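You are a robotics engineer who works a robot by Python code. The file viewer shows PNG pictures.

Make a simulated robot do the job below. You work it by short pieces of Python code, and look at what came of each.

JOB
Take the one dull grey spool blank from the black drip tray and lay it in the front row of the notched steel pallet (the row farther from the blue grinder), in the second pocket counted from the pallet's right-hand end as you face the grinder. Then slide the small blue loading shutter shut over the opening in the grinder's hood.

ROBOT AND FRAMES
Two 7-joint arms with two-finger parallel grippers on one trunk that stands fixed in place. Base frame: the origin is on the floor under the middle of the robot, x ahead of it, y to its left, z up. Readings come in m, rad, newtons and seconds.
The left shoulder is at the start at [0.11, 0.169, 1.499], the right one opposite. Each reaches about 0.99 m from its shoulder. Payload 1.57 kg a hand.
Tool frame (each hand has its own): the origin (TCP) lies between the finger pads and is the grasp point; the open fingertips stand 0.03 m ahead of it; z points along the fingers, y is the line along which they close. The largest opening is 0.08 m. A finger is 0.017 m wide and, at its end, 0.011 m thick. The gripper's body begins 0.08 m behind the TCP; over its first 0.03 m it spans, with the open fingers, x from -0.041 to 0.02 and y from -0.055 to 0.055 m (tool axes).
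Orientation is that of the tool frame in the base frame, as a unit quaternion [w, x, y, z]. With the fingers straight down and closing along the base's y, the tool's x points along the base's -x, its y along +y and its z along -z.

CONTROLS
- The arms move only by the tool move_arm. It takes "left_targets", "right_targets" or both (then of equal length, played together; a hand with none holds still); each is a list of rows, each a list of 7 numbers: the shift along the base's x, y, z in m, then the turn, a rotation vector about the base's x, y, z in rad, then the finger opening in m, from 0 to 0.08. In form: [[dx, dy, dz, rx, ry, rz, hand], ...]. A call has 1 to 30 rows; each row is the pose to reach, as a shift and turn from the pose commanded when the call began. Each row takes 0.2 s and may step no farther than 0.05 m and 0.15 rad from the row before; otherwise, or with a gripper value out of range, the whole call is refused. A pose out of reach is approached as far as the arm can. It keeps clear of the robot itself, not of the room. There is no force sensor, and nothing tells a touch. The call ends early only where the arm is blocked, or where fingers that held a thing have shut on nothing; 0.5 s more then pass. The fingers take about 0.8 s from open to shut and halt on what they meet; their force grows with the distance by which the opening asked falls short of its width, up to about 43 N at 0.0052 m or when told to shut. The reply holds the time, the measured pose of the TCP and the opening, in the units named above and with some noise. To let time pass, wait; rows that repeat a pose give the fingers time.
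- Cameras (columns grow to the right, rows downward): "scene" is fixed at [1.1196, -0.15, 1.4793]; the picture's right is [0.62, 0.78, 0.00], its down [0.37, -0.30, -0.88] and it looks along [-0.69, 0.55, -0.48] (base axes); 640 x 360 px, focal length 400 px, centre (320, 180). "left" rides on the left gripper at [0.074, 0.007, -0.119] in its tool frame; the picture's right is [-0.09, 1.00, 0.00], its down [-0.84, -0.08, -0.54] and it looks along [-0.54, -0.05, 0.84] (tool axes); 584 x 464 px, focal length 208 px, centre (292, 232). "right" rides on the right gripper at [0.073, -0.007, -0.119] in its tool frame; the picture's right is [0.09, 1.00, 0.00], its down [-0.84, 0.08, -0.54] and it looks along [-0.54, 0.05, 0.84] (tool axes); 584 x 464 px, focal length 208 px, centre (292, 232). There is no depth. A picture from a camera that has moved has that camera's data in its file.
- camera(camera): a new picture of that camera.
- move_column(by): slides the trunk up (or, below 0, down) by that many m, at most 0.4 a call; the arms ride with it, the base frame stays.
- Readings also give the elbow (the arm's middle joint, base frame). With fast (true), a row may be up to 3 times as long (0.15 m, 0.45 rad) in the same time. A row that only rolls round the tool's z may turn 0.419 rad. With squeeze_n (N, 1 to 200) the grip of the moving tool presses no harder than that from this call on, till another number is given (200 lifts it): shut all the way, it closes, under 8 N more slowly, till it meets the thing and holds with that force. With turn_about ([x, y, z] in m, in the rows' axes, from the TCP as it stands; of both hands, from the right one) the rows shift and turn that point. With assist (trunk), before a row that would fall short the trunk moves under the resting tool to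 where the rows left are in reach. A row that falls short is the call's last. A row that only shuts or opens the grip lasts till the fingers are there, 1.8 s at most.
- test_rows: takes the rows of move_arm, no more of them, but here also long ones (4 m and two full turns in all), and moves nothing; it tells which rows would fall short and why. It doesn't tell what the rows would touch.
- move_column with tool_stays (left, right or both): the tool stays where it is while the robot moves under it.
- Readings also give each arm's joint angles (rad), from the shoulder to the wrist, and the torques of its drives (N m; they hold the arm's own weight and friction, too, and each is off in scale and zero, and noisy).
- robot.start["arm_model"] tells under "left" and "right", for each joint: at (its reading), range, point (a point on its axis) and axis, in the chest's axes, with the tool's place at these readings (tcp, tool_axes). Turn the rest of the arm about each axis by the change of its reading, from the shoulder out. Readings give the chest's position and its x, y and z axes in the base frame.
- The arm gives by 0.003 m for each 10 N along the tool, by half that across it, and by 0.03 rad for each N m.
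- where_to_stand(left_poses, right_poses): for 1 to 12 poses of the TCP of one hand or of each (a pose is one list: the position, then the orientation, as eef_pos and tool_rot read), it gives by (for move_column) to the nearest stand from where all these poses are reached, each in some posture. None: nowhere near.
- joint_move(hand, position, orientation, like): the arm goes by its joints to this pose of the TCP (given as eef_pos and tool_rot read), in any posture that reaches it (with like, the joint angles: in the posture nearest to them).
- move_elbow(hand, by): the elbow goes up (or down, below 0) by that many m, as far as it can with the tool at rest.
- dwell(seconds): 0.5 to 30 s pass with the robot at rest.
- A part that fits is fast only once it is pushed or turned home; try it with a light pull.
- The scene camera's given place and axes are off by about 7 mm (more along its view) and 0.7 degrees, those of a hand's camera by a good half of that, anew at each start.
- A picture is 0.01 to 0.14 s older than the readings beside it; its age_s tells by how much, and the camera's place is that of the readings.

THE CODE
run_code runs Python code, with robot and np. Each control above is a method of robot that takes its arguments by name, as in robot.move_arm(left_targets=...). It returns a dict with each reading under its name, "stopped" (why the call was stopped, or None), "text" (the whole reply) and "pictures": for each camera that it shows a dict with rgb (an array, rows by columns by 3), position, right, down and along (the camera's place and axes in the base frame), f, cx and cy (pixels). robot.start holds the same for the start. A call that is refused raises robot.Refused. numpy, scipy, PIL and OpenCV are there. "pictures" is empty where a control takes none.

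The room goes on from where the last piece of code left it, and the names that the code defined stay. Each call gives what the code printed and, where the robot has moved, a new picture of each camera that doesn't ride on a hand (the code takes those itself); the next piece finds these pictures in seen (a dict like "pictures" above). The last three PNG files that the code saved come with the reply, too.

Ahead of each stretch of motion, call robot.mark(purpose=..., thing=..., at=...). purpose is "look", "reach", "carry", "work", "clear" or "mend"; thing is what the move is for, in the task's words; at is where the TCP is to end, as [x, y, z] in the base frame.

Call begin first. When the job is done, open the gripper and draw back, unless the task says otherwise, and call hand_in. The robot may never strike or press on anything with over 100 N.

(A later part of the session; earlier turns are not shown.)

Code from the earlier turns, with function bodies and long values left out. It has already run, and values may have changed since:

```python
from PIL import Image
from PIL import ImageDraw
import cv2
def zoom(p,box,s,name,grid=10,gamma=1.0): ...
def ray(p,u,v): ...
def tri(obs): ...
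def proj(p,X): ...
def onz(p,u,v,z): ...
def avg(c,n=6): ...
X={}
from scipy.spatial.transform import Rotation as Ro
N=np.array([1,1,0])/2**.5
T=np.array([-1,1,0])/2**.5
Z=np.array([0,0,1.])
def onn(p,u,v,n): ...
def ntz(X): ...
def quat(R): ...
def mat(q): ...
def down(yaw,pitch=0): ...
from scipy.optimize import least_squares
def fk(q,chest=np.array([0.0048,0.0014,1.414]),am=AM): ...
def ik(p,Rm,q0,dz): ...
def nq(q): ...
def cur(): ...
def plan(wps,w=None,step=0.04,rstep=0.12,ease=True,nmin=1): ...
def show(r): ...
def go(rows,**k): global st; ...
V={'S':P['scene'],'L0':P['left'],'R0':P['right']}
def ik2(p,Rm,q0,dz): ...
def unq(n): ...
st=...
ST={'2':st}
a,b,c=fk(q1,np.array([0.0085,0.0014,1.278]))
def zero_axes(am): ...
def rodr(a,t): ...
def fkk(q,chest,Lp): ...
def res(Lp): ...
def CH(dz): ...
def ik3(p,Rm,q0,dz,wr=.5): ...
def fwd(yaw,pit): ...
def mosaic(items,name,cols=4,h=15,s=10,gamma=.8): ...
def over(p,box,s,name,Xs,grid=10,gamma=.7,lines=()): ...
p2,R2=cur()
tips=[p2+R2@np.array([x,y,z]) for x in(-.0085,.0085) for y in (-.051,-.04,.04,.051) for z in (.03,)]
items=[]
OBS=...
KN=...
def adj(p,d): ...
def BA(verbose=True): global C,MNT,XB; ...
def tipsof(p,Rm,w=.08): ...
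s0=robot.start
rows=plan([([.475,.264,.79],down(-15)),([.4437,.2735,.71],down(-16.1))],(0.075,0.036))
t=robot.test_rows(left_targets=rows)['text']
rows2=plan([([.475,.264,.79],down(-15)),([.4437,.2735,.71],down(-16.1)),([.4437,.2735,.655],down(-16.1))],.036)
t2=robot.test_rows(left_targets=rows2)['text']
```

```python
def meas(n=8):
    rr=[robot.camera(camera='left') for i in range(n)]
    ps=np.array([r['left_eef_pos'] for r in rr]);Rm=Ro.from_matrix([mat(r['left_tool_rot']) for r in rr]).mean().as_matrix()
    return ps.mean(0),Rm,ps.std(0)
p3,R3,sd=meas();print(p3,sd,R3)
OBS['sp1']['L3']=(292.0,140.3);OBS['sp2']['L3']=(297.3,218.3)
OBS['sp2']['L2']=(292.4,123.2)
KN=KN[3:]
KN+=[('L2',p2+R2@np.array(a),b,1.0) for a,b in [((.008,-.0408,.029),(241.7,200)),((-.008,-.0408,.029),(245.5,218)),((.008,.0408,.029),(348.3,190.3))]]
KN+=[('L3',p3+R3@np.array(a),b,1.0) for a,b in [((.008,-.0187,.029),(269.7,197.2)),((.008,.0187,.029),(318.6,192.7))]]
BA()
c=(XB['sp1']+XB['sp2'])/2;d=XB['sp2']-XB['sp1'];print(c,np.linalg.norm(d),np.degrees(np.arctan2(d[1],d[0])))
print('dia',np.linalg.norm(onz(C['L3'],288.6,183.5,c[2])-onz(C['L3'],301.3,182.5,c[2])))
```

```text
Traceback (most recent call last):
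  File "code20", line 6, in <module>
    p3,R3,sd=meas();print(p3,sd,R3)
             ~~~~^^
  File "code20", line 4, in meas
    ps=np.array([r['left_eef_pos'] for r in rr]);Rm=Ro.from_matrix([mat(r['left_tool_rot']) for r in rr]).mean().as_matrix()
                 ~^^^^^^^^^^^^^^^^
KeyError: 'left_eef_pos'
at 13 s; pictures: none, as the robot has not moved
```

```python
def cmat(p):
    U,_,W=np.linalg.svd(np.array([p['right'],p['down'],p['along']]).T);return U@W
ms=[]
for v,s_ in (('L0',robot.start),('L2',ST['2']),('L3',ST['3'])):
    Rt=mat(s_['left_tool_rot']);ms.append((Rt.T@(V[v]['position']-s_['left_eef_pos']),Rt.T@cmat(V[v])));print(ms[-1][0],Ro.from_matrix(ms[-1][1]).as_euler('ZXY',degrees=True))
mp=np.mean([m[0] for m in ms]+[[.074,.007,-.119]]*2,0);mR=Ro.from_matrix([m[1] for m in ms]).mean().as_matrix()
def tool(p):
    Rt=cmat(p)@mR.T;return p['position']-Rt@mp,Rt
print([robot.camera(camera='left')['pictures']['left']['position'] for i in range(4)])
p3,R3=tool(V['L3']);p2,R2=tool(V['L2']);print(p3,R3)
OBS['sp1']['L3']=(292.0,140.3);OBS['sp2']['L3']=(297.3,218.3)
KN=KN[3:]
KN+=[('L2',p2+R2@np.array(a),b,1.0) for a,b in [((.008,-.0408,.029),(241.7,200)),((-.008,-.0408,.029),(245.5,218)),((.008,.0408,.029),(348.3,190.3))]]
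KN+=[('L3',p3+R3@np.array(a),b,1.0) for a,b in [((.008,-.0187,.029),(269.7,197.2)),((.008,.0187,.029),(318.6,192.7))]]
BA()
c=(XB['sp1']+XB['sp2'])/2;d=XB['sp2']-XB['sp1'];print(c,np.linalg.norm(d),np.degrees(np.arctan2(d[1],d[0])))
print('dia',np.linalg.norm(onz(C['L3'],288.6,183.5,c[2])-onz(C['L3'],301.3,182.5,c[2])))
```

```text
[ 0.0752  0.0079 -0.1186] [ 95.2122 -32.7569  -0.2182]
[ 0.0745  0.0076 -0.1185] [ 95.2502 -32.6868  -0.13  ]
[ 0.0731  0.0081 -0.12  ] [ 95.1809 -32.7765  -0.0519]
[array([0.3739, 0.2999, 0.8295]), array([0.3739, 0.2999, 0.8295]), array([0.3739, 0.2999, 0.8295]), array([0.3739, 0.2999, 0.8295])]
[0.4435 0.273  0.7105] [[-0.9639  0.2662  0.001 ]
 [ 0.2662  0.9639  0.0009]
 [-0.0007  0.0011 -1.    ]]
{'S': array([-0.0037,  0.0022, -0.0035, -0.0136, -0.0018, -0.0017]), 'L': array([-0.0035,  0.0054,  0.0014,  0.0098,  0.004 ,  0.0024]), 'R': array([ 0.0007,  0.0015, -0.002 ,  0.0058,  0.0048,  0.0003])} cost 36.350032414600676 150
pal_fr [0.579  0.2981 0.7626] [ 0.6202 -0.1987] sd [0.0008 0.001  0.002 ] {'S': 0.2, 'L0': 0.4, 'R0': 0.5, 'L1': 0.2, 'R1': 0.1}
pal_br [0.7689 0.489  0.7652] [ 0.8895 -0.1979] sd [0.0013 0.0018 0.0022] {'S': 0.2, 'L0': 0.5, 'R0': 0.1, 'R1': 0.3}
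sp1 [0.4054 0.2848 0.6322] [ 0.4881 -0.0853] sd [0.0006 0.0006 0.0019] {'S': 0.4, 'L0': 0.5, 'R0': 0.2, 'R1': 0.2, 'L2': 0.2, 'L3': 0.3}
sp2 [0.4819 0.2625 0.6309] [ 0.5264 -0.1551] sd [0.0007 0.0006 0.0014] {'S': 0.0, 'L0': 0.3, 'R0': 0.3, 'R1': 0.2, 'L2': 0.2, 'L3': 0.2}
scr1 [0.7982 0.4872 0.8111] [ 0.9089 -0.2199] sd [0.0013 0.0014 0.0015] {'S': 0.2, 'L0': 0.4, 'R0': 0.3, 'L1': 0.3, 'R1': 0.1, 'L2': 0.1}
scr2 [0.7486 0.5382 0.8104] [ 0.9099 -0.1487] sd [0.0013 0.0014 0.0015] {'S': 0.5, 'L0': 0.3, 'R0': 0.3, 'L1': 0.2, 'R1': 0.4, 'L2': 0.2}
scr3 [0.6979 0.5875 0.8108] [ 0.9089 -0.0781] sd [0.0014 0.0021 0.0023] {'S': 0.6, 'L0': 0.2, 'R0': 0.7, 'L1': 0.2, 'R1': 0.2}
scr4 [0.6478 0.6374 0.8108] [ 0.9088 -0.0073] sd [0.0014 0.0023 0.0024] {'S': 0.2, 'L0': 0.2, 'R0': 0.7, 'L1': 0.3, 'R1': 0.3}
scr5 [0.5976 0.6889 0.8102] [0.9097 0.0646] sd [0.0016 0.003  0.0031] {'S': 0.2, 'L0': 0.6, 'R0': 0.8}
scr6 [0.548  0.7369 0.8118] [0.9086 0.1335] sd [0.0017 0.0035 0.0035] {'S': 0.4, 'L0': 0.5, 'R0': 0.7}
n1a [0.588  0.343  0.7722] [ 0.6583 -0.1732] sd [0.0009 0.0012 0.002 ] {'S': 0.2, 'L0': 0.4, 'R0': 0.1, 'R1': 0.4}
n2a [0.5652 0.3663 0.773 ] [ 0.6586 -0.1406] sd [0.0008 0.0009 0.0014] {'S': 0.3, 'L0': 0.9, 'R1': 0.3, 'L2': 0.4}
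n3a [0.5416 0.3897 0.7728] [ 0.6585 -0.1074] sd [0.0008 0.001  0.0015] {'S': 0.5, 'L0': 0.5, 'R0': 0.4, 'R1': 0.1, 'L2': 0.4}
n4a [0.5182 0.4129 0.7731] [ 0.6584 -0.0744] sd [0.0008 0.0011 0.0016] {'S': 0.2, 'L0': 0.2, 'R0': 0.4, 'R1': 0.1, 'L2': 0.1}
n5a [0.495  0.4355 0.7732] [ 0.658 -0.042] sd [0.0009 0.0016 0.0023] {'S': 0.1, 'L0': 0.0, 'R0': 0.3, 'R1': 0.2}
n6a [0.4713 0.4585 0.7737] [ 0.6575 -0.0091] sd [0.001  0.0017 0.0024] {'S': 0.2, 'L0': 0.3, 'R0': 0.3, 'R1': 0.1}
n1b [0.6311 0.384  0.7738] [ 0.7178 -0.1747] sd [0.0011 0.0011 0.0015] {'S': 0.7, 'R1': 1.5, 'L2': 0.8}
n2b [0.6085 0.4101 0.773 ] [ 0.7203 -0.1403] sd [0.0009 0.001  0.0014] {'S': 0.2, 'L0': 0.3, 'R0': 0.2, 'R1': 0.0, 'L2': 0.1}
n3b [0.5852 0.4326 0.7736] [ 0.7197 -0.1079] sd [0.0009 0.0011 0.0015] {'S': 0.1, 'R0': 0.4, 'R1': 0.2, 'L2': 0.1}
n4b [0.562  0.4566 0.7731] [ 0.7202 -0.0745] sd [0.0009 0.0012 0.0016] {'S': 0.1, 'L0': 0.2, 'R0': 0.4, 'R1': 0.0, 'L2': 0.0}
n5b [0.5389 0.4794 0.774 ] [ 0.72   -0.0421] sd [0.0011 0.002  0.0024] {'S': 0.1, 'R0': 0.2, 'R1': 0.2}
n7b [0.4916 0.5276 0.7721] [0.7207 0.0254] sd [0.0013 0.0021 0.003 ] {'S': 0.1, 'L0': 0.4, 'R0': 0.4}
[('S', [-0.4, 0.1]), ('S', [-0.4, -0.0]), ('S', [-0.4, -0.2]), ('S', [-0.5, -0.2]), ('S', [0.0, 0.1]), ('L2', [0.0, -0.2]), ('L2', [0.5, -0.1]), ('L2', [-0.4, 0.2]), ('L3', [0.3, 0.3]), ('L3', [0.0, 0.5])]
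[0.4437 0.2737 0.6316] 0.07963268151048167 -16.277660042737985
dia 0.012594834254216432
at 13 s; pictures: none, as the robot has not moved
```

```python
def cur(): return tool(robot.camera(camera='left')['pictures']['left'])
def snap(k,cams='LSR'):
    ST[k]=st
    for a,cn in (('L','left'),('S','scene'),('R','right')):
        if a in cams: V[a+k]=avg(cn,4);C[a+k]=adj(V[a+k],MNT[a])
rows=plan([([.4437,.2737,.6572],down(-16.2))],0.036,step=.018)
rows.append(rows[-1][:6]+[0.0])
robot.mark(purpose='reach',thing='dull grey spool blank',at=[0.4437,0.2737,0.657])
go(rows,squeeze_n=28);snap('4');p4,R4=cur();print(p4,R4)
over(C['L4'],(220,130,370,290),7,'a.png',[XB['sp1'],XB['sp2']]+tipsof(p4,R4,st['left_width']))
over(C['S4'],(250,260,330,340),11,'b.png',[XB['sp1'],XB['sp2']]+tipsof(p4,R4,st['left_width']))
over(C['R4'],(360,20,480,120),9,'c.png',[XB['sp1'],XB['sp2']]+tipsof(p4,R4,st['left_width']))
```

```text
{'stopped': None, 'clock': 15.5, 'left_eef_pos': [0.4432, 0.2733, 0.6585], 'left_tool_rot': [-0.001, 0.144, 0.99, -0.002], 'left_width': 0.0109, 'left_joint torques': [0.31, 6.84, -4.68, 0.26, -0.13, 0.55, -0.06], 'chest position': [0.0043, 0.0003, 1.2835]} [ 0.35 -0.23 -0.78  0.44  0.76  0.75  0.68]
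[0.4442 0.2733 0.6585] [[-0.9594  0.2819  0.0012]
 [ 0.2819  0.9594 -0.005 ]
 [-0.0025 -0.0044 -1.    ]]
at 15 s; pictures: scene, a.png, b.png, c.png
```

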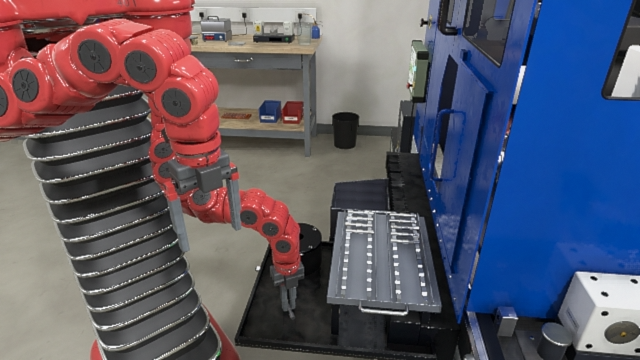

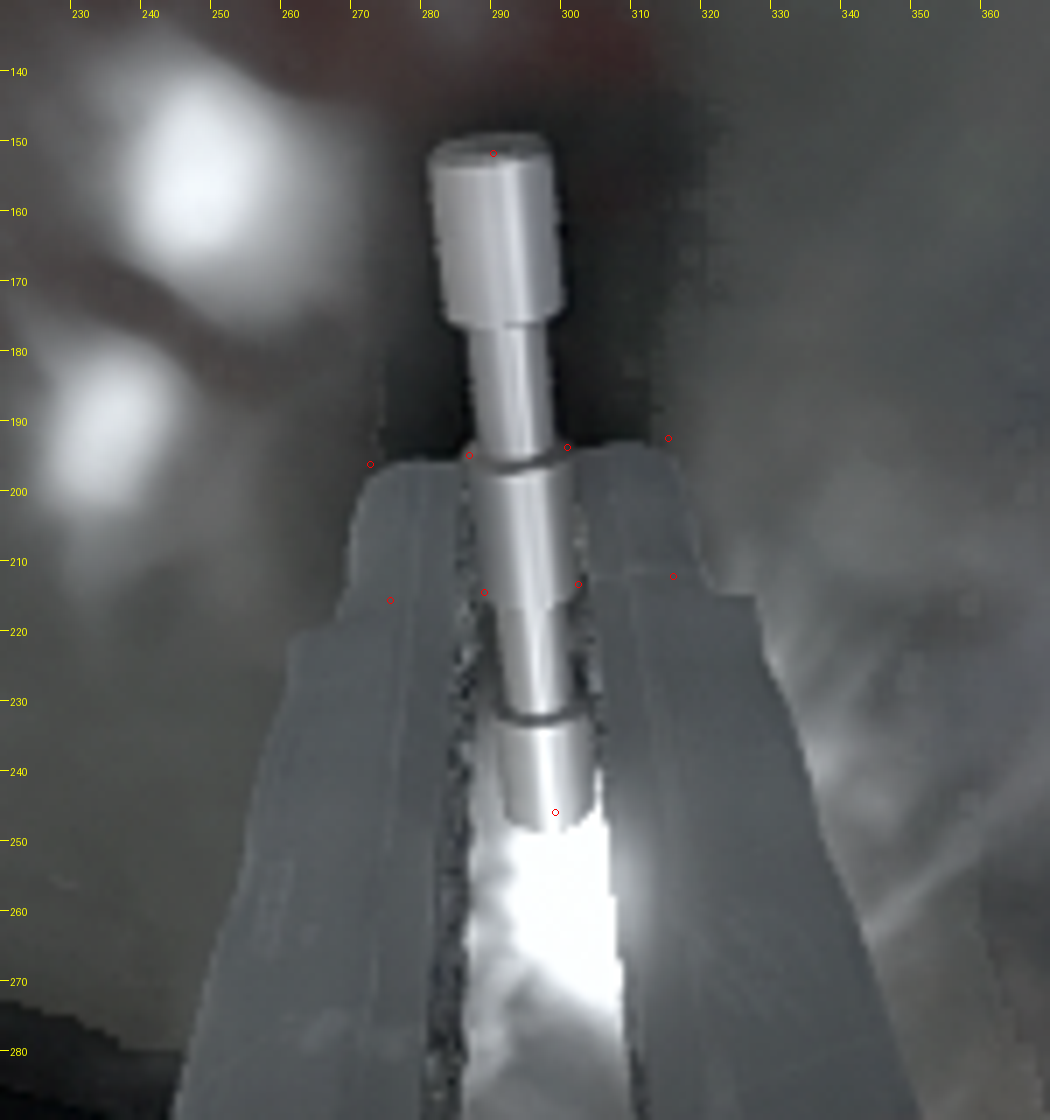

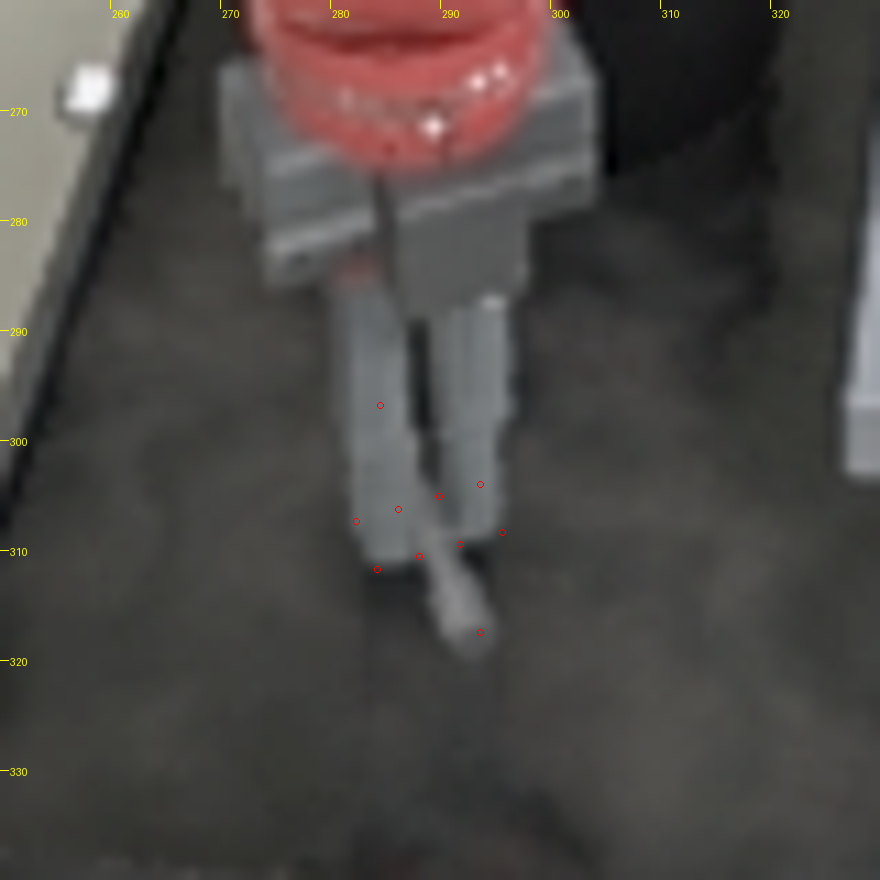

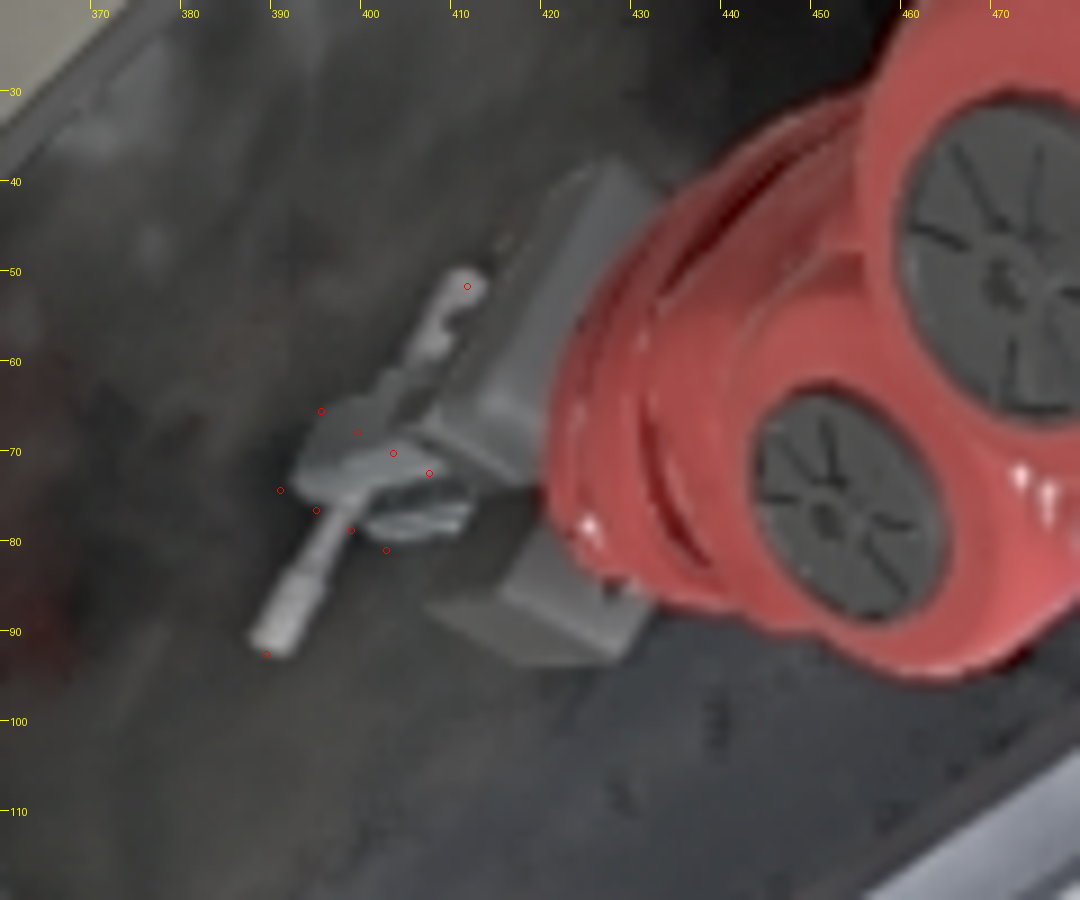

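```python
def W(n,t,z): return N*n+T*t+Z*z
for z in (.775,.777):
  for uv in [(399,190.5),(405,195.5),(408.5,181.5),(414.5,186.5),(440.5,214),(446,218.5),(447.5,205),(453.5,209.5),(400,176),(460,216)]:
    print(uv,ntz(onz(C['L2'],*uv,z)))
def ortho(p,z,nr,tr,name,res=.0002,marks=(),gamma=1):
    ns=np.arange(nr[1],nr[0],-res);ts=np.arange(tr[1],tr[0],-res)
    G=ns[:,None,None]*N+ts[None,:,None]*T+Z*z
    uv=proj(p,G.reshape(-1,3)).reshape(len(ns),len(ts),2).astype(np.float32)-.5
    im=Image.fromarray((255*(cv2.remap(p['rgb'],uv[...,0],uv[...,1],cv2.INTER_CUBIC)/255)**gamma).astype(np.uint8));d=ImageDraw.Draw(im)
    for t in np.arange(np.ceil(tr[0]*100),tr[1]*100)/100: x=(tr[1]-t)/res;d.line([(x,0),(x,10)],fill='yellow');d.text((x,10),f'{t:.2f}',fill='yellow')
    for n in np.arange(np.ceil(nr[0]*100),nr[1]*100)/100: y=(nr[1]-n)/res;d.line([(0,y),(10,y)],fill='yellow');d.text((12,y-4),f'{n:.2f}',fill='yellow')
    for ln in marks: d.line([((tr[1]-t)/res,(nr[1]-n)/res) for n,t in ln],fill='red')
    im.save(name)
ortho(C['L2'],.776,(.61,.77),(-.22,0),'a.png');ortho(C['R1'],.776,(.60,.90),(-.24,.19),'b.png',.0004)
spt=R4.T@(c-p4);print('spool in tool',spt)
wp=[([.446,.274,.73],down(-18)),([.475,.29,.815],down(-55)),(W(.62,-.14,.845),down(-105)),(W(.689,-.1445,.835),down(-135))]
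rows=plan(wp,0.0,step=.035,rstep=.13);print(len(rows),robot.test_rows(left_targets=rows)['text'])
for r in rows: print(ntz(p4+r[:3]),round(np.degrees(r[5])-16))
print(robot.test_rows(left_targets=plan(wp+[(W(.689,-.1445,.80),down(-135))],0.0,step=.035,rstep=.13))['text'])
```

```text
(399, 190.5) [ 0.6521 -0.1504  0.775 ]
(405, 195.5) [ 0.6621 -0.1517  0.775 ]
(408.5, 181.5) [ 0.6541 -0.1381  0.775 ]
(414.5, 186.5) [ 0.6638 -0.1393  0.775 ]
(440.5, 214) [ 0.7152 -0.15    0.775 ]
(446, 218.5) [ 0.7257 -0.1513  0.775 ]
(447.5, 205) [ 0.7132 -0.1383  0.775 ]
(453.5, 209.5) [ 0.7239 -0.1391  0.775 ]
(400, 176) [ 0.6419 -0.1378  0.775 ]
(460, 216) [ 0.7377 -0.1414  0.775 ]
(399, 190.5) [ 0.6508 -0.1502  0.777 ]
(405, 195.5) [ 0.6606 -0.1515  0.777 ]
(408.5, 181.5) [ 0.6527 -0.1381  0.777 ]
(414.5, 186.5) [ 0.6624 -0.1392  0.777 ]
(440.5, 214) [ 0.7133 -0.1499  0.777 ]
(446, 218.5) [ 0.7237 -0.1511  0.777 ]
(447.5, 205) [ 0.7113 -0.1382  0.777 ]
(453.5, 209.5) [ 0.7219 -0.139   0.777 ]
(400, 176) [ 0.6406 -0.1377  0.777 ]
(460, 216) [ 0.7356 -0.1413  0.777 ]
spool in tool [0.0007 0.0004 0.0269]
19 every row is in reach
[ 0.5074 -0.1209  0.6769] -16
[ 0.5081 -0.1212  0.712 ] -17
[ 0.5103 -0.1221  0.7421] -21
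[ 0.5144 -0.1235  0.7658] -28
[ 0.5203 -0.1254  0.7841] -35
[ 0.5274 -0.1274  0.7983] -43
[ 0.5356 -0.1296  0.8093] -50
[ 0.5445 -0.1316  0.8184] -57
[ 0.554  -0.1333  0.8262] -65
[ 0.5641 -0.1348  0.8327] -72
[ 0.5751 -0.1361  0.8379] -80
[ 0.5869 -0.1373  0.8417] -87
[ 0.5998 -0.1385  0.8441] -94
[ 0.6138 -0.1396  0.845 ] -102
[ 0.6291 -0.1406  0.8445] -109
[ 0.6454 -0.1417  0.8427] -116
[ 0.6625 -0.1428  0.84  ] -124
[ 0.6801 -0.1439  0.8367] -131
[ 0.689  -0.1445  0.835 ] -135
every row is in reach
at 15 s; pictures: scene, a.png, b.png
```

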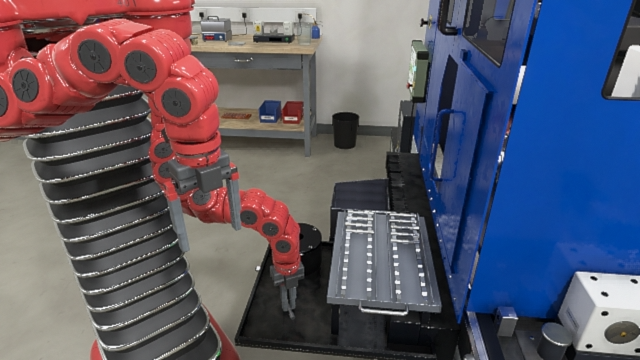

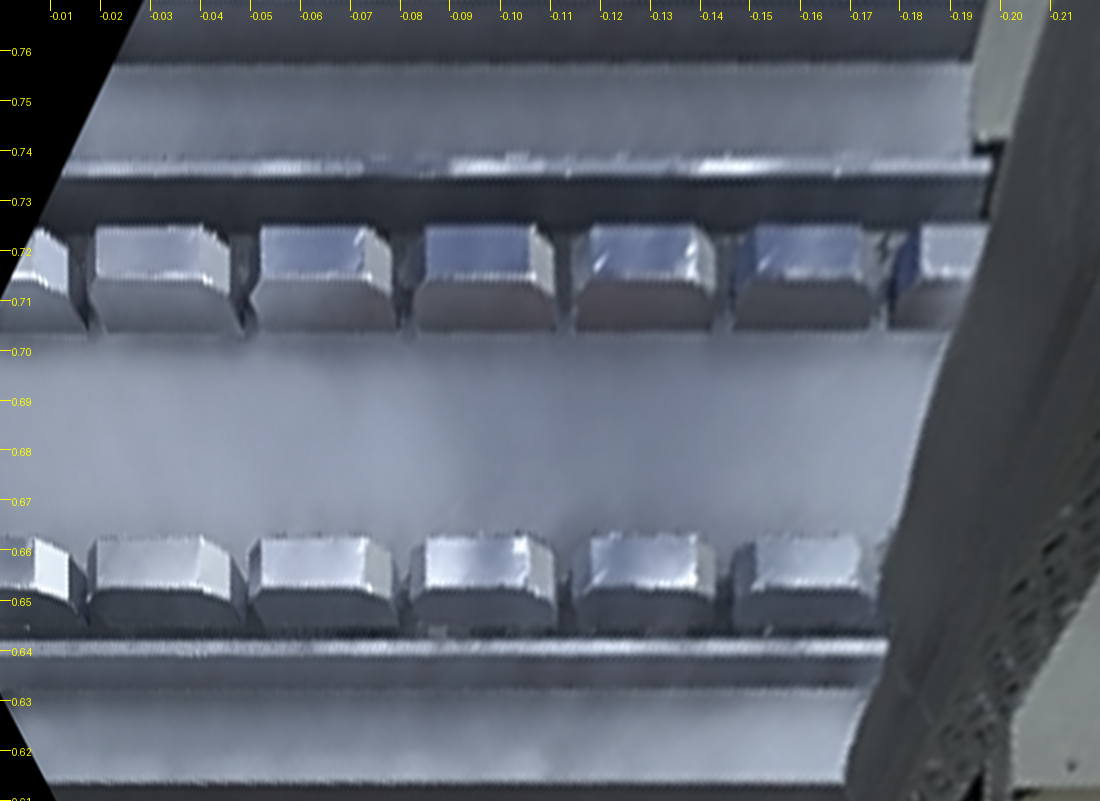

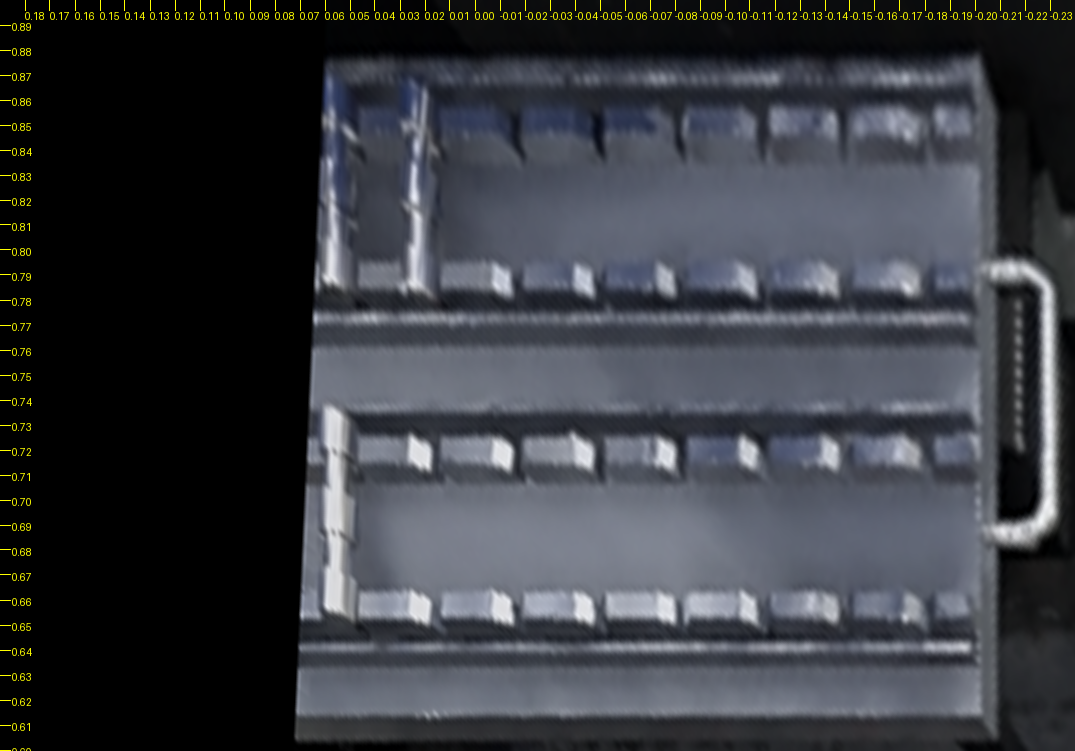

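```python
robot.mark(purpose='carry',thing='dull grey spool blank',at=[float(a) for a in W(.689,-.1445,.805)])
go(rows);snap('5');p5,R5=cur();print(ntz(p5),R5)
ends=lambda p,Rm:[p+Rm@(spt+np.array([x,0,0])) for x in (-.04,.04)]
pk=[[W(n,-.1445+s,.776) for n in (.6535,.6635)] for s in (-.006,.006)]+[[W(n,-.1445+s,.776) for n in (.7145,.7245)] for s in (-.006,.006)]
over(C['L5'],(200,120,390,290),6,'a.png',ends(p5,R5),lines=pk)
over(C['S5'],(320,230,400,310),11,'b.png',ends(p5,R5),lines=pk)
zoom(V['L5'],(0,0,584,464),2,'c.png',50)
```

```text
{'stopped': None, 'clock': 19.8, 'left_eef_pos': [0.589, 0.3867, 0.8335], 'left_tool_rot': [0.0, 0.925, 0.38, 0.0], 'left_width': 0.0109, 'left_joint torques': [0.21, 9.65, -5.78, 3.83, 0.0, -0.09, 0.0], 'chest position': [0.0048, 0.0008, 1.2828]} [ 0.44  0.29 -0.81  0.1   0.86  0.93  0.1 ]
[ 0.6899 -0.1417  0.8336] [[ 0.7099  0.7043  0.0014]
 [ 0.7043 -0.7099 -0.0039]
 [-0.0018  0.0038 -1.    ]]
at 20 s; pictures: scene, a.png, b.png, c.png
```

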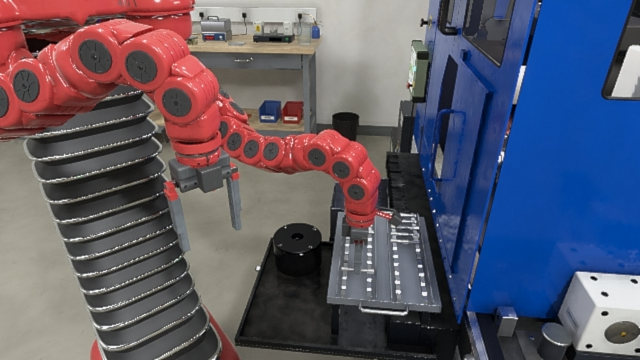

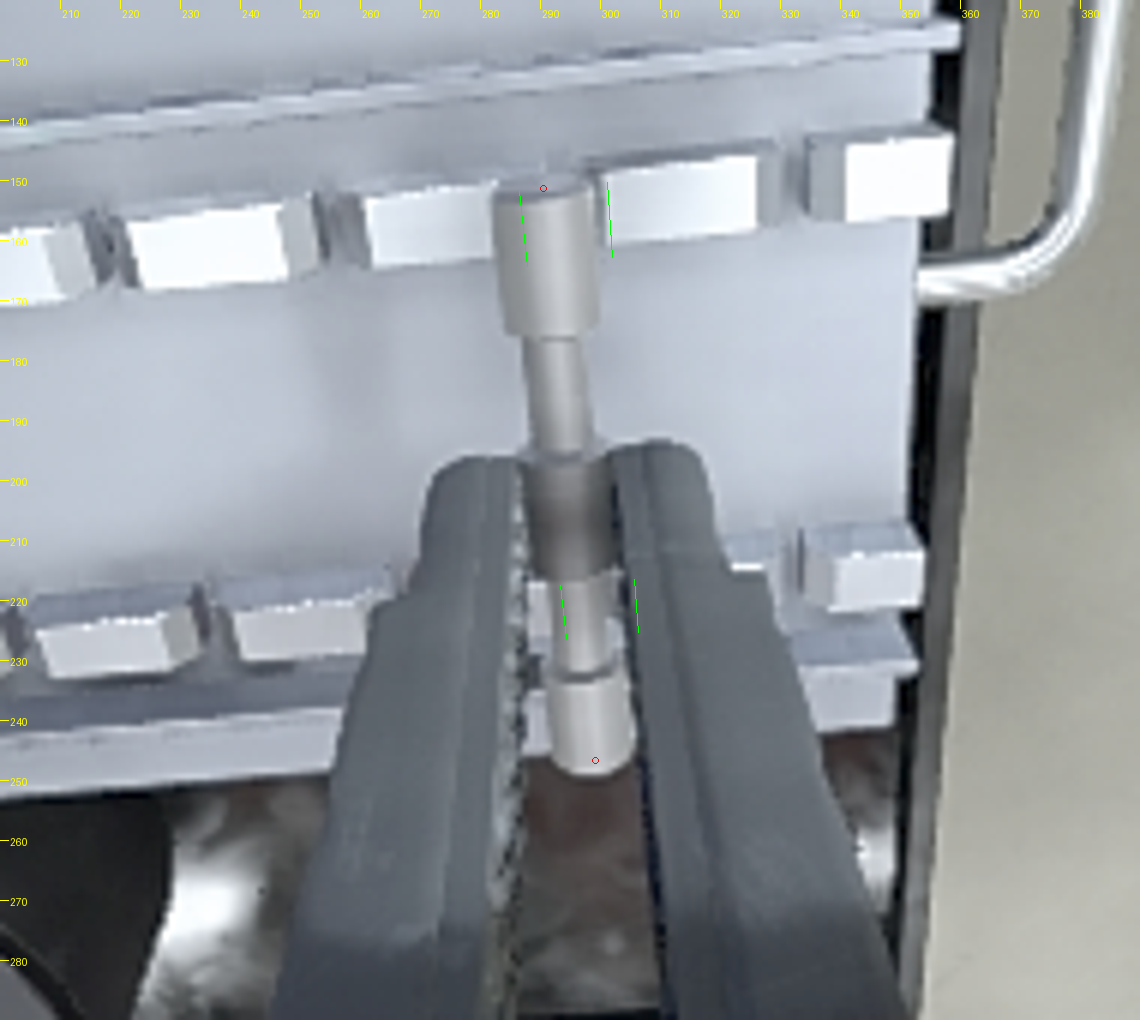

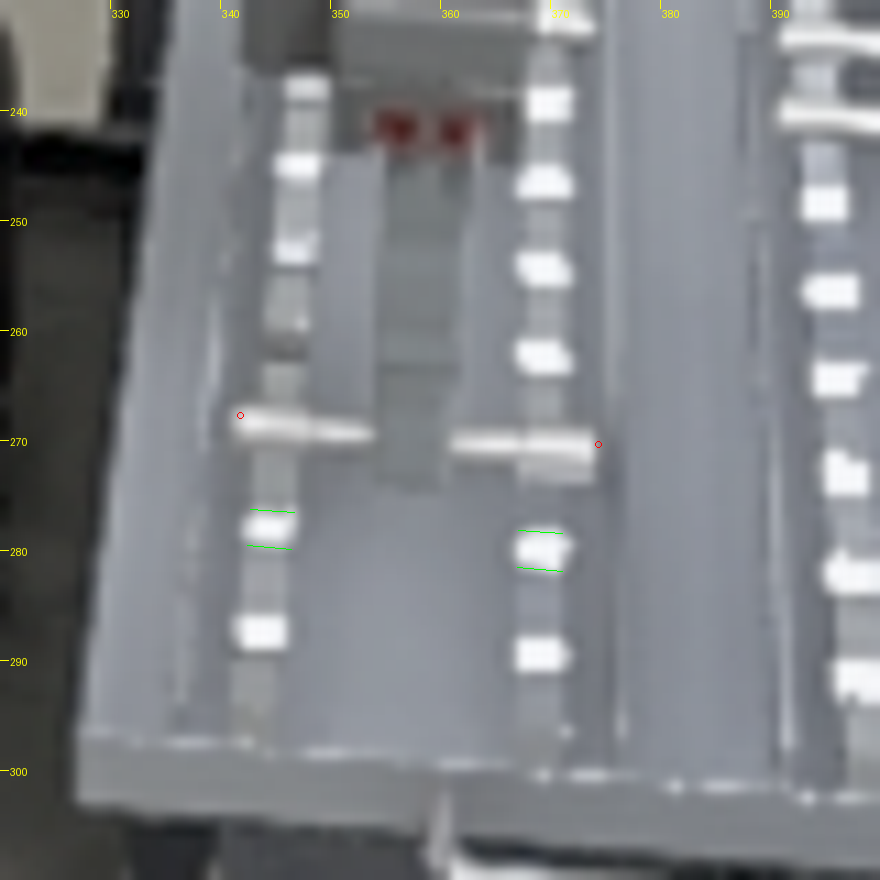

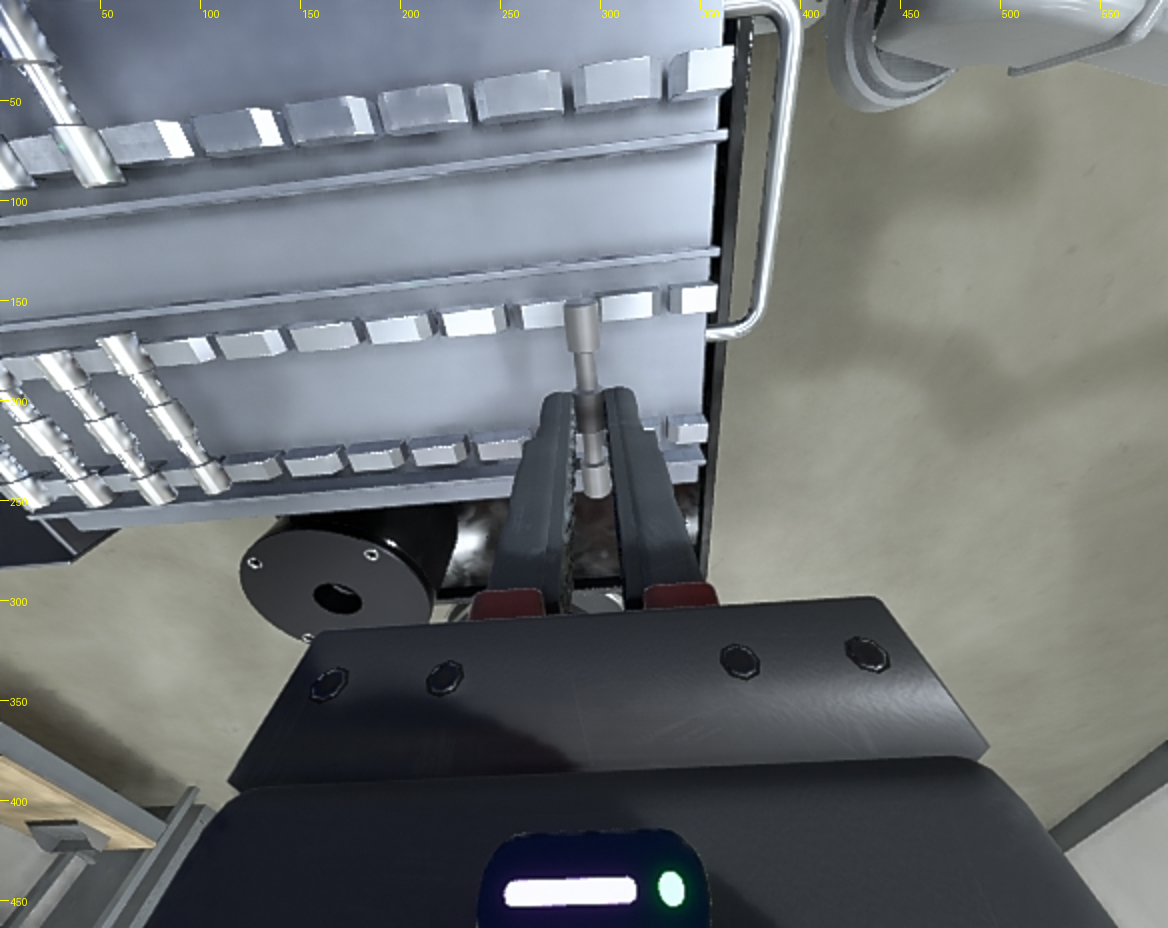

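```python
for k,(a,b) in {'b23o':((260.5,153.5),(470,195.5)),'b23i':((262.5,164.5),(464.5,190.5)),'b34o':((221.3,156.8),(497.7,167.3)),'b34i':((225,168.5),(491.7,162.5)),
 'b34ro':((246.3,154.2),(480,184.5)),'b34ri':((248.5,165.8),(474,180)),'b12o':((301,148.7),(446,218.5)),'b12i':((301.3,161),(440.5,214)),'b01o':((341,144.3),(424.3,240)),'b01i':((341,156.8),(419.3,236)),
 'a45i':((205.5,225.3),(487,99.7)),'a45o':((209,233.3),(480.5,94.3)),'a45ri':((227,223.3),(467.5,124)),'a45ro':((229.5,231.5),(461,118.5)),'a34i':((238.7,221.8),(455.7,137)),'a34o':((240.5,230),(449.3,131.7))}.items():
    OBS[k]={'L5':a,'L2':b}
OBS['sp1']['L4']=(290,151.7)
BA(False)
for k in OBS: print(k,ntz(XB[k]),{v:round(float(np.linalg.norm(proj(C[v],XB[k])-uv)),1) for v,uv in OBS[k].items()})
ortho(C['L5'],.776,(.61,.77),(-.22,0),'a.png',marks=[[(.64,-.1445),(.74,-.1445)]])
zc=(p5+R5@spt)[2]
print(ntz(onz(C['L5'],290.5,150.7,zc)),ntz(onz(C['L5'],298.7,245.5,zc)),ntz(p5+R5@spt))
```

```text
{'S': array([-0.0034,  0.0027, -0.0037, -0.0129, -0.0022, -0.002 ]), 'L': array([-0.0032,  0.0055,  0.0011,  0.0102,  0.0041,  0.0017]), 'R': array([ 0.0007,  0.0015, -0.0021,  0.006 ,  0.0052,  0.0001])} cost 44.59612313554939 168
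pal_fr [ 0.6202 -0.1984  0.7625] {'S': 0.1, 'L0': 0.4, 'R0': 0.5, 'L1': 0.2, 'R1': 0.1}
pal_br [ 0.8895 -0.1975  0.7651] {'S': 0.2, 'L0': 0.5, 'R0': 0.1, 'R1': 0.4}
sp1 [ 0.488  -0.0851  0.6325] {'S': 0.4, 'L0': 0.5, 'R0': 0.2, 'R1': 0.2, 'L2': 0.2, 'L3': 0.4, 'L4': 0.0}
sp2 [ 0.5263 -0.1549  0.6312] {'S': 0.0, 'L0': 0.3, 'R0': 0.3, 'R1': 0.2, 'L2': 0.2, 'L3': 0.1}
scr1 [ 0.909  -0.2195  0.811 ] {'S': 0.2, 'L0': 0.4, 'R0': 0.3, 'L1': 0.3, 'R1': 0.1, 'L2': 0.2}
scr2 [ 0.91   -0.1482  0.8103] {'S': 0.5, 'L0': 0.3, 'R0': 0.3, 'L1': 0.2, 'R1': 0.4, 'L2': 0.2}
scr3 [ 0.9089 -0.0776  0.8108] {'S': 0.6, 'L0': 0.2, 'R0': 0.7, 'L1': 0.2, 'R1': 0.2}
scr4 [ 0.9087 -0.0068  0.8109] {'S': 0.2, 'L0': 0.2, 'R0': 0.6, 'L1': 0.3, 'R1': 0.3}
scr5 [0.9096 0.065  0.8103] {'S': 0.2, 'L0': 0.6, 'R0': 0.8}
scr6 [0.9084 0.134  0.8119] {'S': 0.4, 'L0': 0.5, 'R0': 0.7}
n1a [ 0.6583 -0.1729  0.7722] {'S': 0.2, 'L0': 0.4, 'R0': 0.1, 'R1': 0.4}
n2a [ 0.6586 -0.1403  0.7731] {'S': 0.3, 'L0': 0.9, 'R1': 0.3, 'L2': 0.4}
n3a [ 0.6585 -0.107   0.7729] {'S': 0.5, 'L0': 0.5, 'R0': 0.4, 'R1': 0.1, 'L2': 0.4}
n4a [ 0.6583 -0.0741  0.7732] {'S': 0.2, 'L0': 0.2, 'R0': 0.5, 'R1': 0.1, 'L2': 0.1}
n5a [ 0.6579 -0.0417  0.7733] {'S': 0.1, 'L0': 0.0, 'R0': 0.3, 'R1': 0.2}
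n6a [ 0.6574 -0.0087  0.7738] {'S': 0.2, 'L0': 0.3, 'R0': 0.3, 'R1': 0.1}
n1b [ 0.7178 -0.1744  0.7738] {'S': 0.7, 'R1': 1.5, 'L2': 0.8}
n2b [ 0.7202 -0.14    0.773 ] {'S': 0.2, 'L0': 0.3, 'R0': 0.2, 'R1': 0.0, 'L2': 0.1}
n3b [ 0.7196 -0.1075  0.7737] {'S': 0.1, 'R0': 0.4, 'R1': 0.2, 'L2': 0.1}
n4b [ 0.7201 -0.0742  0.7732] {'S': 0.1, 'L0': 0.2, 'R0': 0.4, 'R1': 0.0, 'L2': 0.0}
n5b [ 0.7199 -0.0417  0.7741] {'S': 0.1, 'R0': 0.2, 'R1': 0.2}
n7b [0.7205 0.0258 0.7722] {'S': 0.2, 'L0': 0.4, 'R0': 0.5}
b23o [ 0.7253 -0.1179  0.7756] {'L5': 0.6, 'L2': 0.7}
b23i [ 0.7161 -0.1173  0.7745] {'L5': 0.0, 'L2': 0.0}
b34o [ 0.7256 -0.0843  0.7742] {'L5': 0.1, 'L2': 0.1}
b34i [ 0.7158 -0.0843  0.7741] {'L5': 0.4, 'L2': 0.3}
b34ro [ 0.7256 -0.1051  0.7742] {'L5': 0.2, 'L2': 0.2}
b34ri [ 0.716  -0.1048  0.7737] {'L5': 0.3, 'L2': 0.3}
b12o [ 0.7257 -0.1508  0.775 ] {'L5': 0.1, 'L2': 0.1}
b12i [ 0.7158 -0.1501  0.7745] {'L5': 0.3, 'L2': 0.4}
b01o [ 0.7258 -0.1837  0.7748] {'L5': 0.6, 'L2': 1.0}
b01i [ 0.7162 -0.1835  0.775 ] {'L5': 0.0, 'L2': 0.0}
a45i [ 0.6627 -0.0509  0.7744] {'L5': 0.6, 'L2': 0.3}
a45o [ 0.6535 -0.0514  0.7752] {'L5': 0.1, 'L2': 0.0}
a45ri [ 0.6631 -0.0722  0.7751] {'L5': 0.3, 'L2': 0.2}
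a45ro [ 0.6537 -0.0722  0.7756] {'L5': 0.6, 'L2': 0.4}
a34i [ 0.6632 -0.0844  0.7743] {'L5': 0.2, 'L2': 0.1}
a34o [ 0.6538 -0.0841  0.7746] {'L5': 0.2, 'L2': 0.1}
[ 0.7311 -0.1427  0.8066] [ 0.6518 -0.142   0.8066] [ 0.6905 -0.1422  0.8066]
at 20 s; pictures: a.png
```

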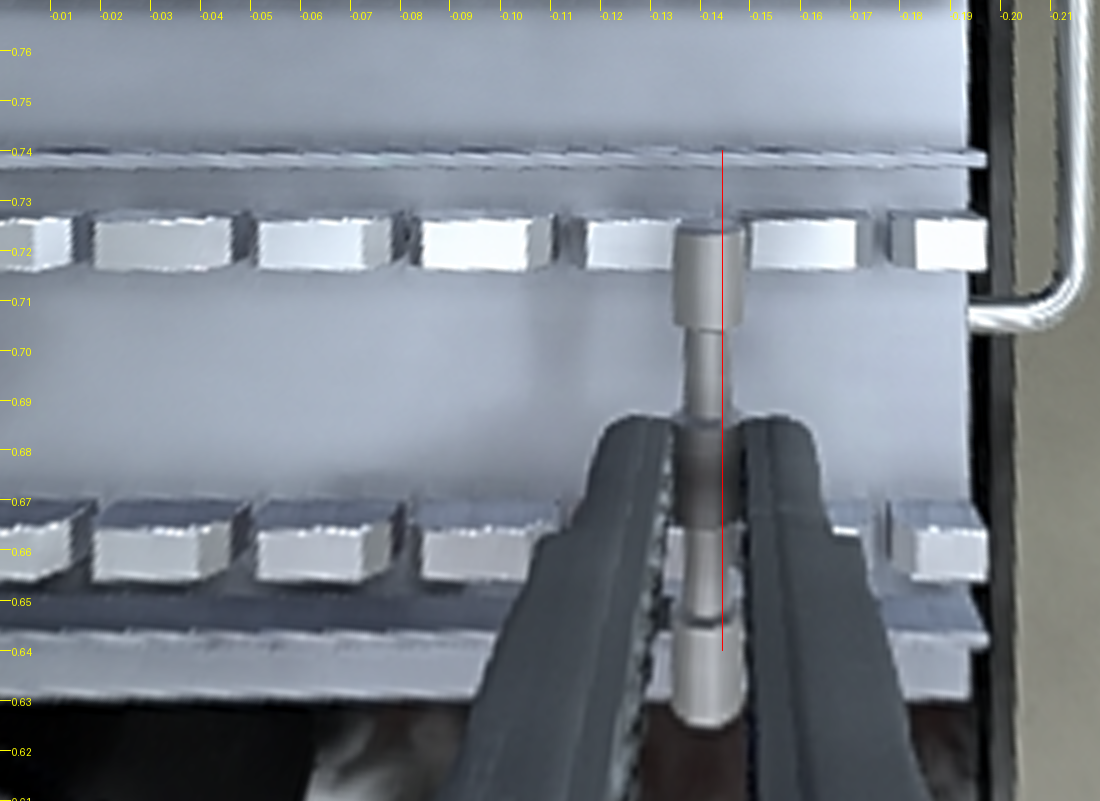

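```python
rows=plan([(p5+W(-.0015,-.002,-.0295),down(-134.9))],0.0,step=.01)
robot.mark(purpose='carry',thing='dull grey spool blank',at=[float(a) for a in p5+W(-.0015,-.002,-.0295)])
go(rows);snap('6');p6,R6=cur();print(ntz(p6),ntz(p6+R6@spt))
seat=[W(n,-.1443,.7772) for n in (.6495,.7295)]
over(C['L6'],(200,120,390,290),6,'a.png',seat,gamma=1)
over(C['S6'],(320,230,400,310),11,'b.png',seat)
```

```text
{'stopped': None, 'clock': 21.0, 'left_eef_pos': [0.5888, 0.3838, 0.8051], 'left_tool_rot': [-0.001, 0.923, 0.384, 0.002], 'left_width': 0.0109, 'left_joint torques': [0.98, 6.73, -3.3, -0.19, -0.22, 1.2, 0.0], 'chest position': [0.0044, 0.0004, 1.2829]} [ 0.44  0.28 -0.77  0.06  0.87  0.88  0.11]
[ 0.6883 -0.1432  0.8052] [ 0.6891 -0.1436  0.7782]
at 21 s; pictures: scene, a.png, b.png
```

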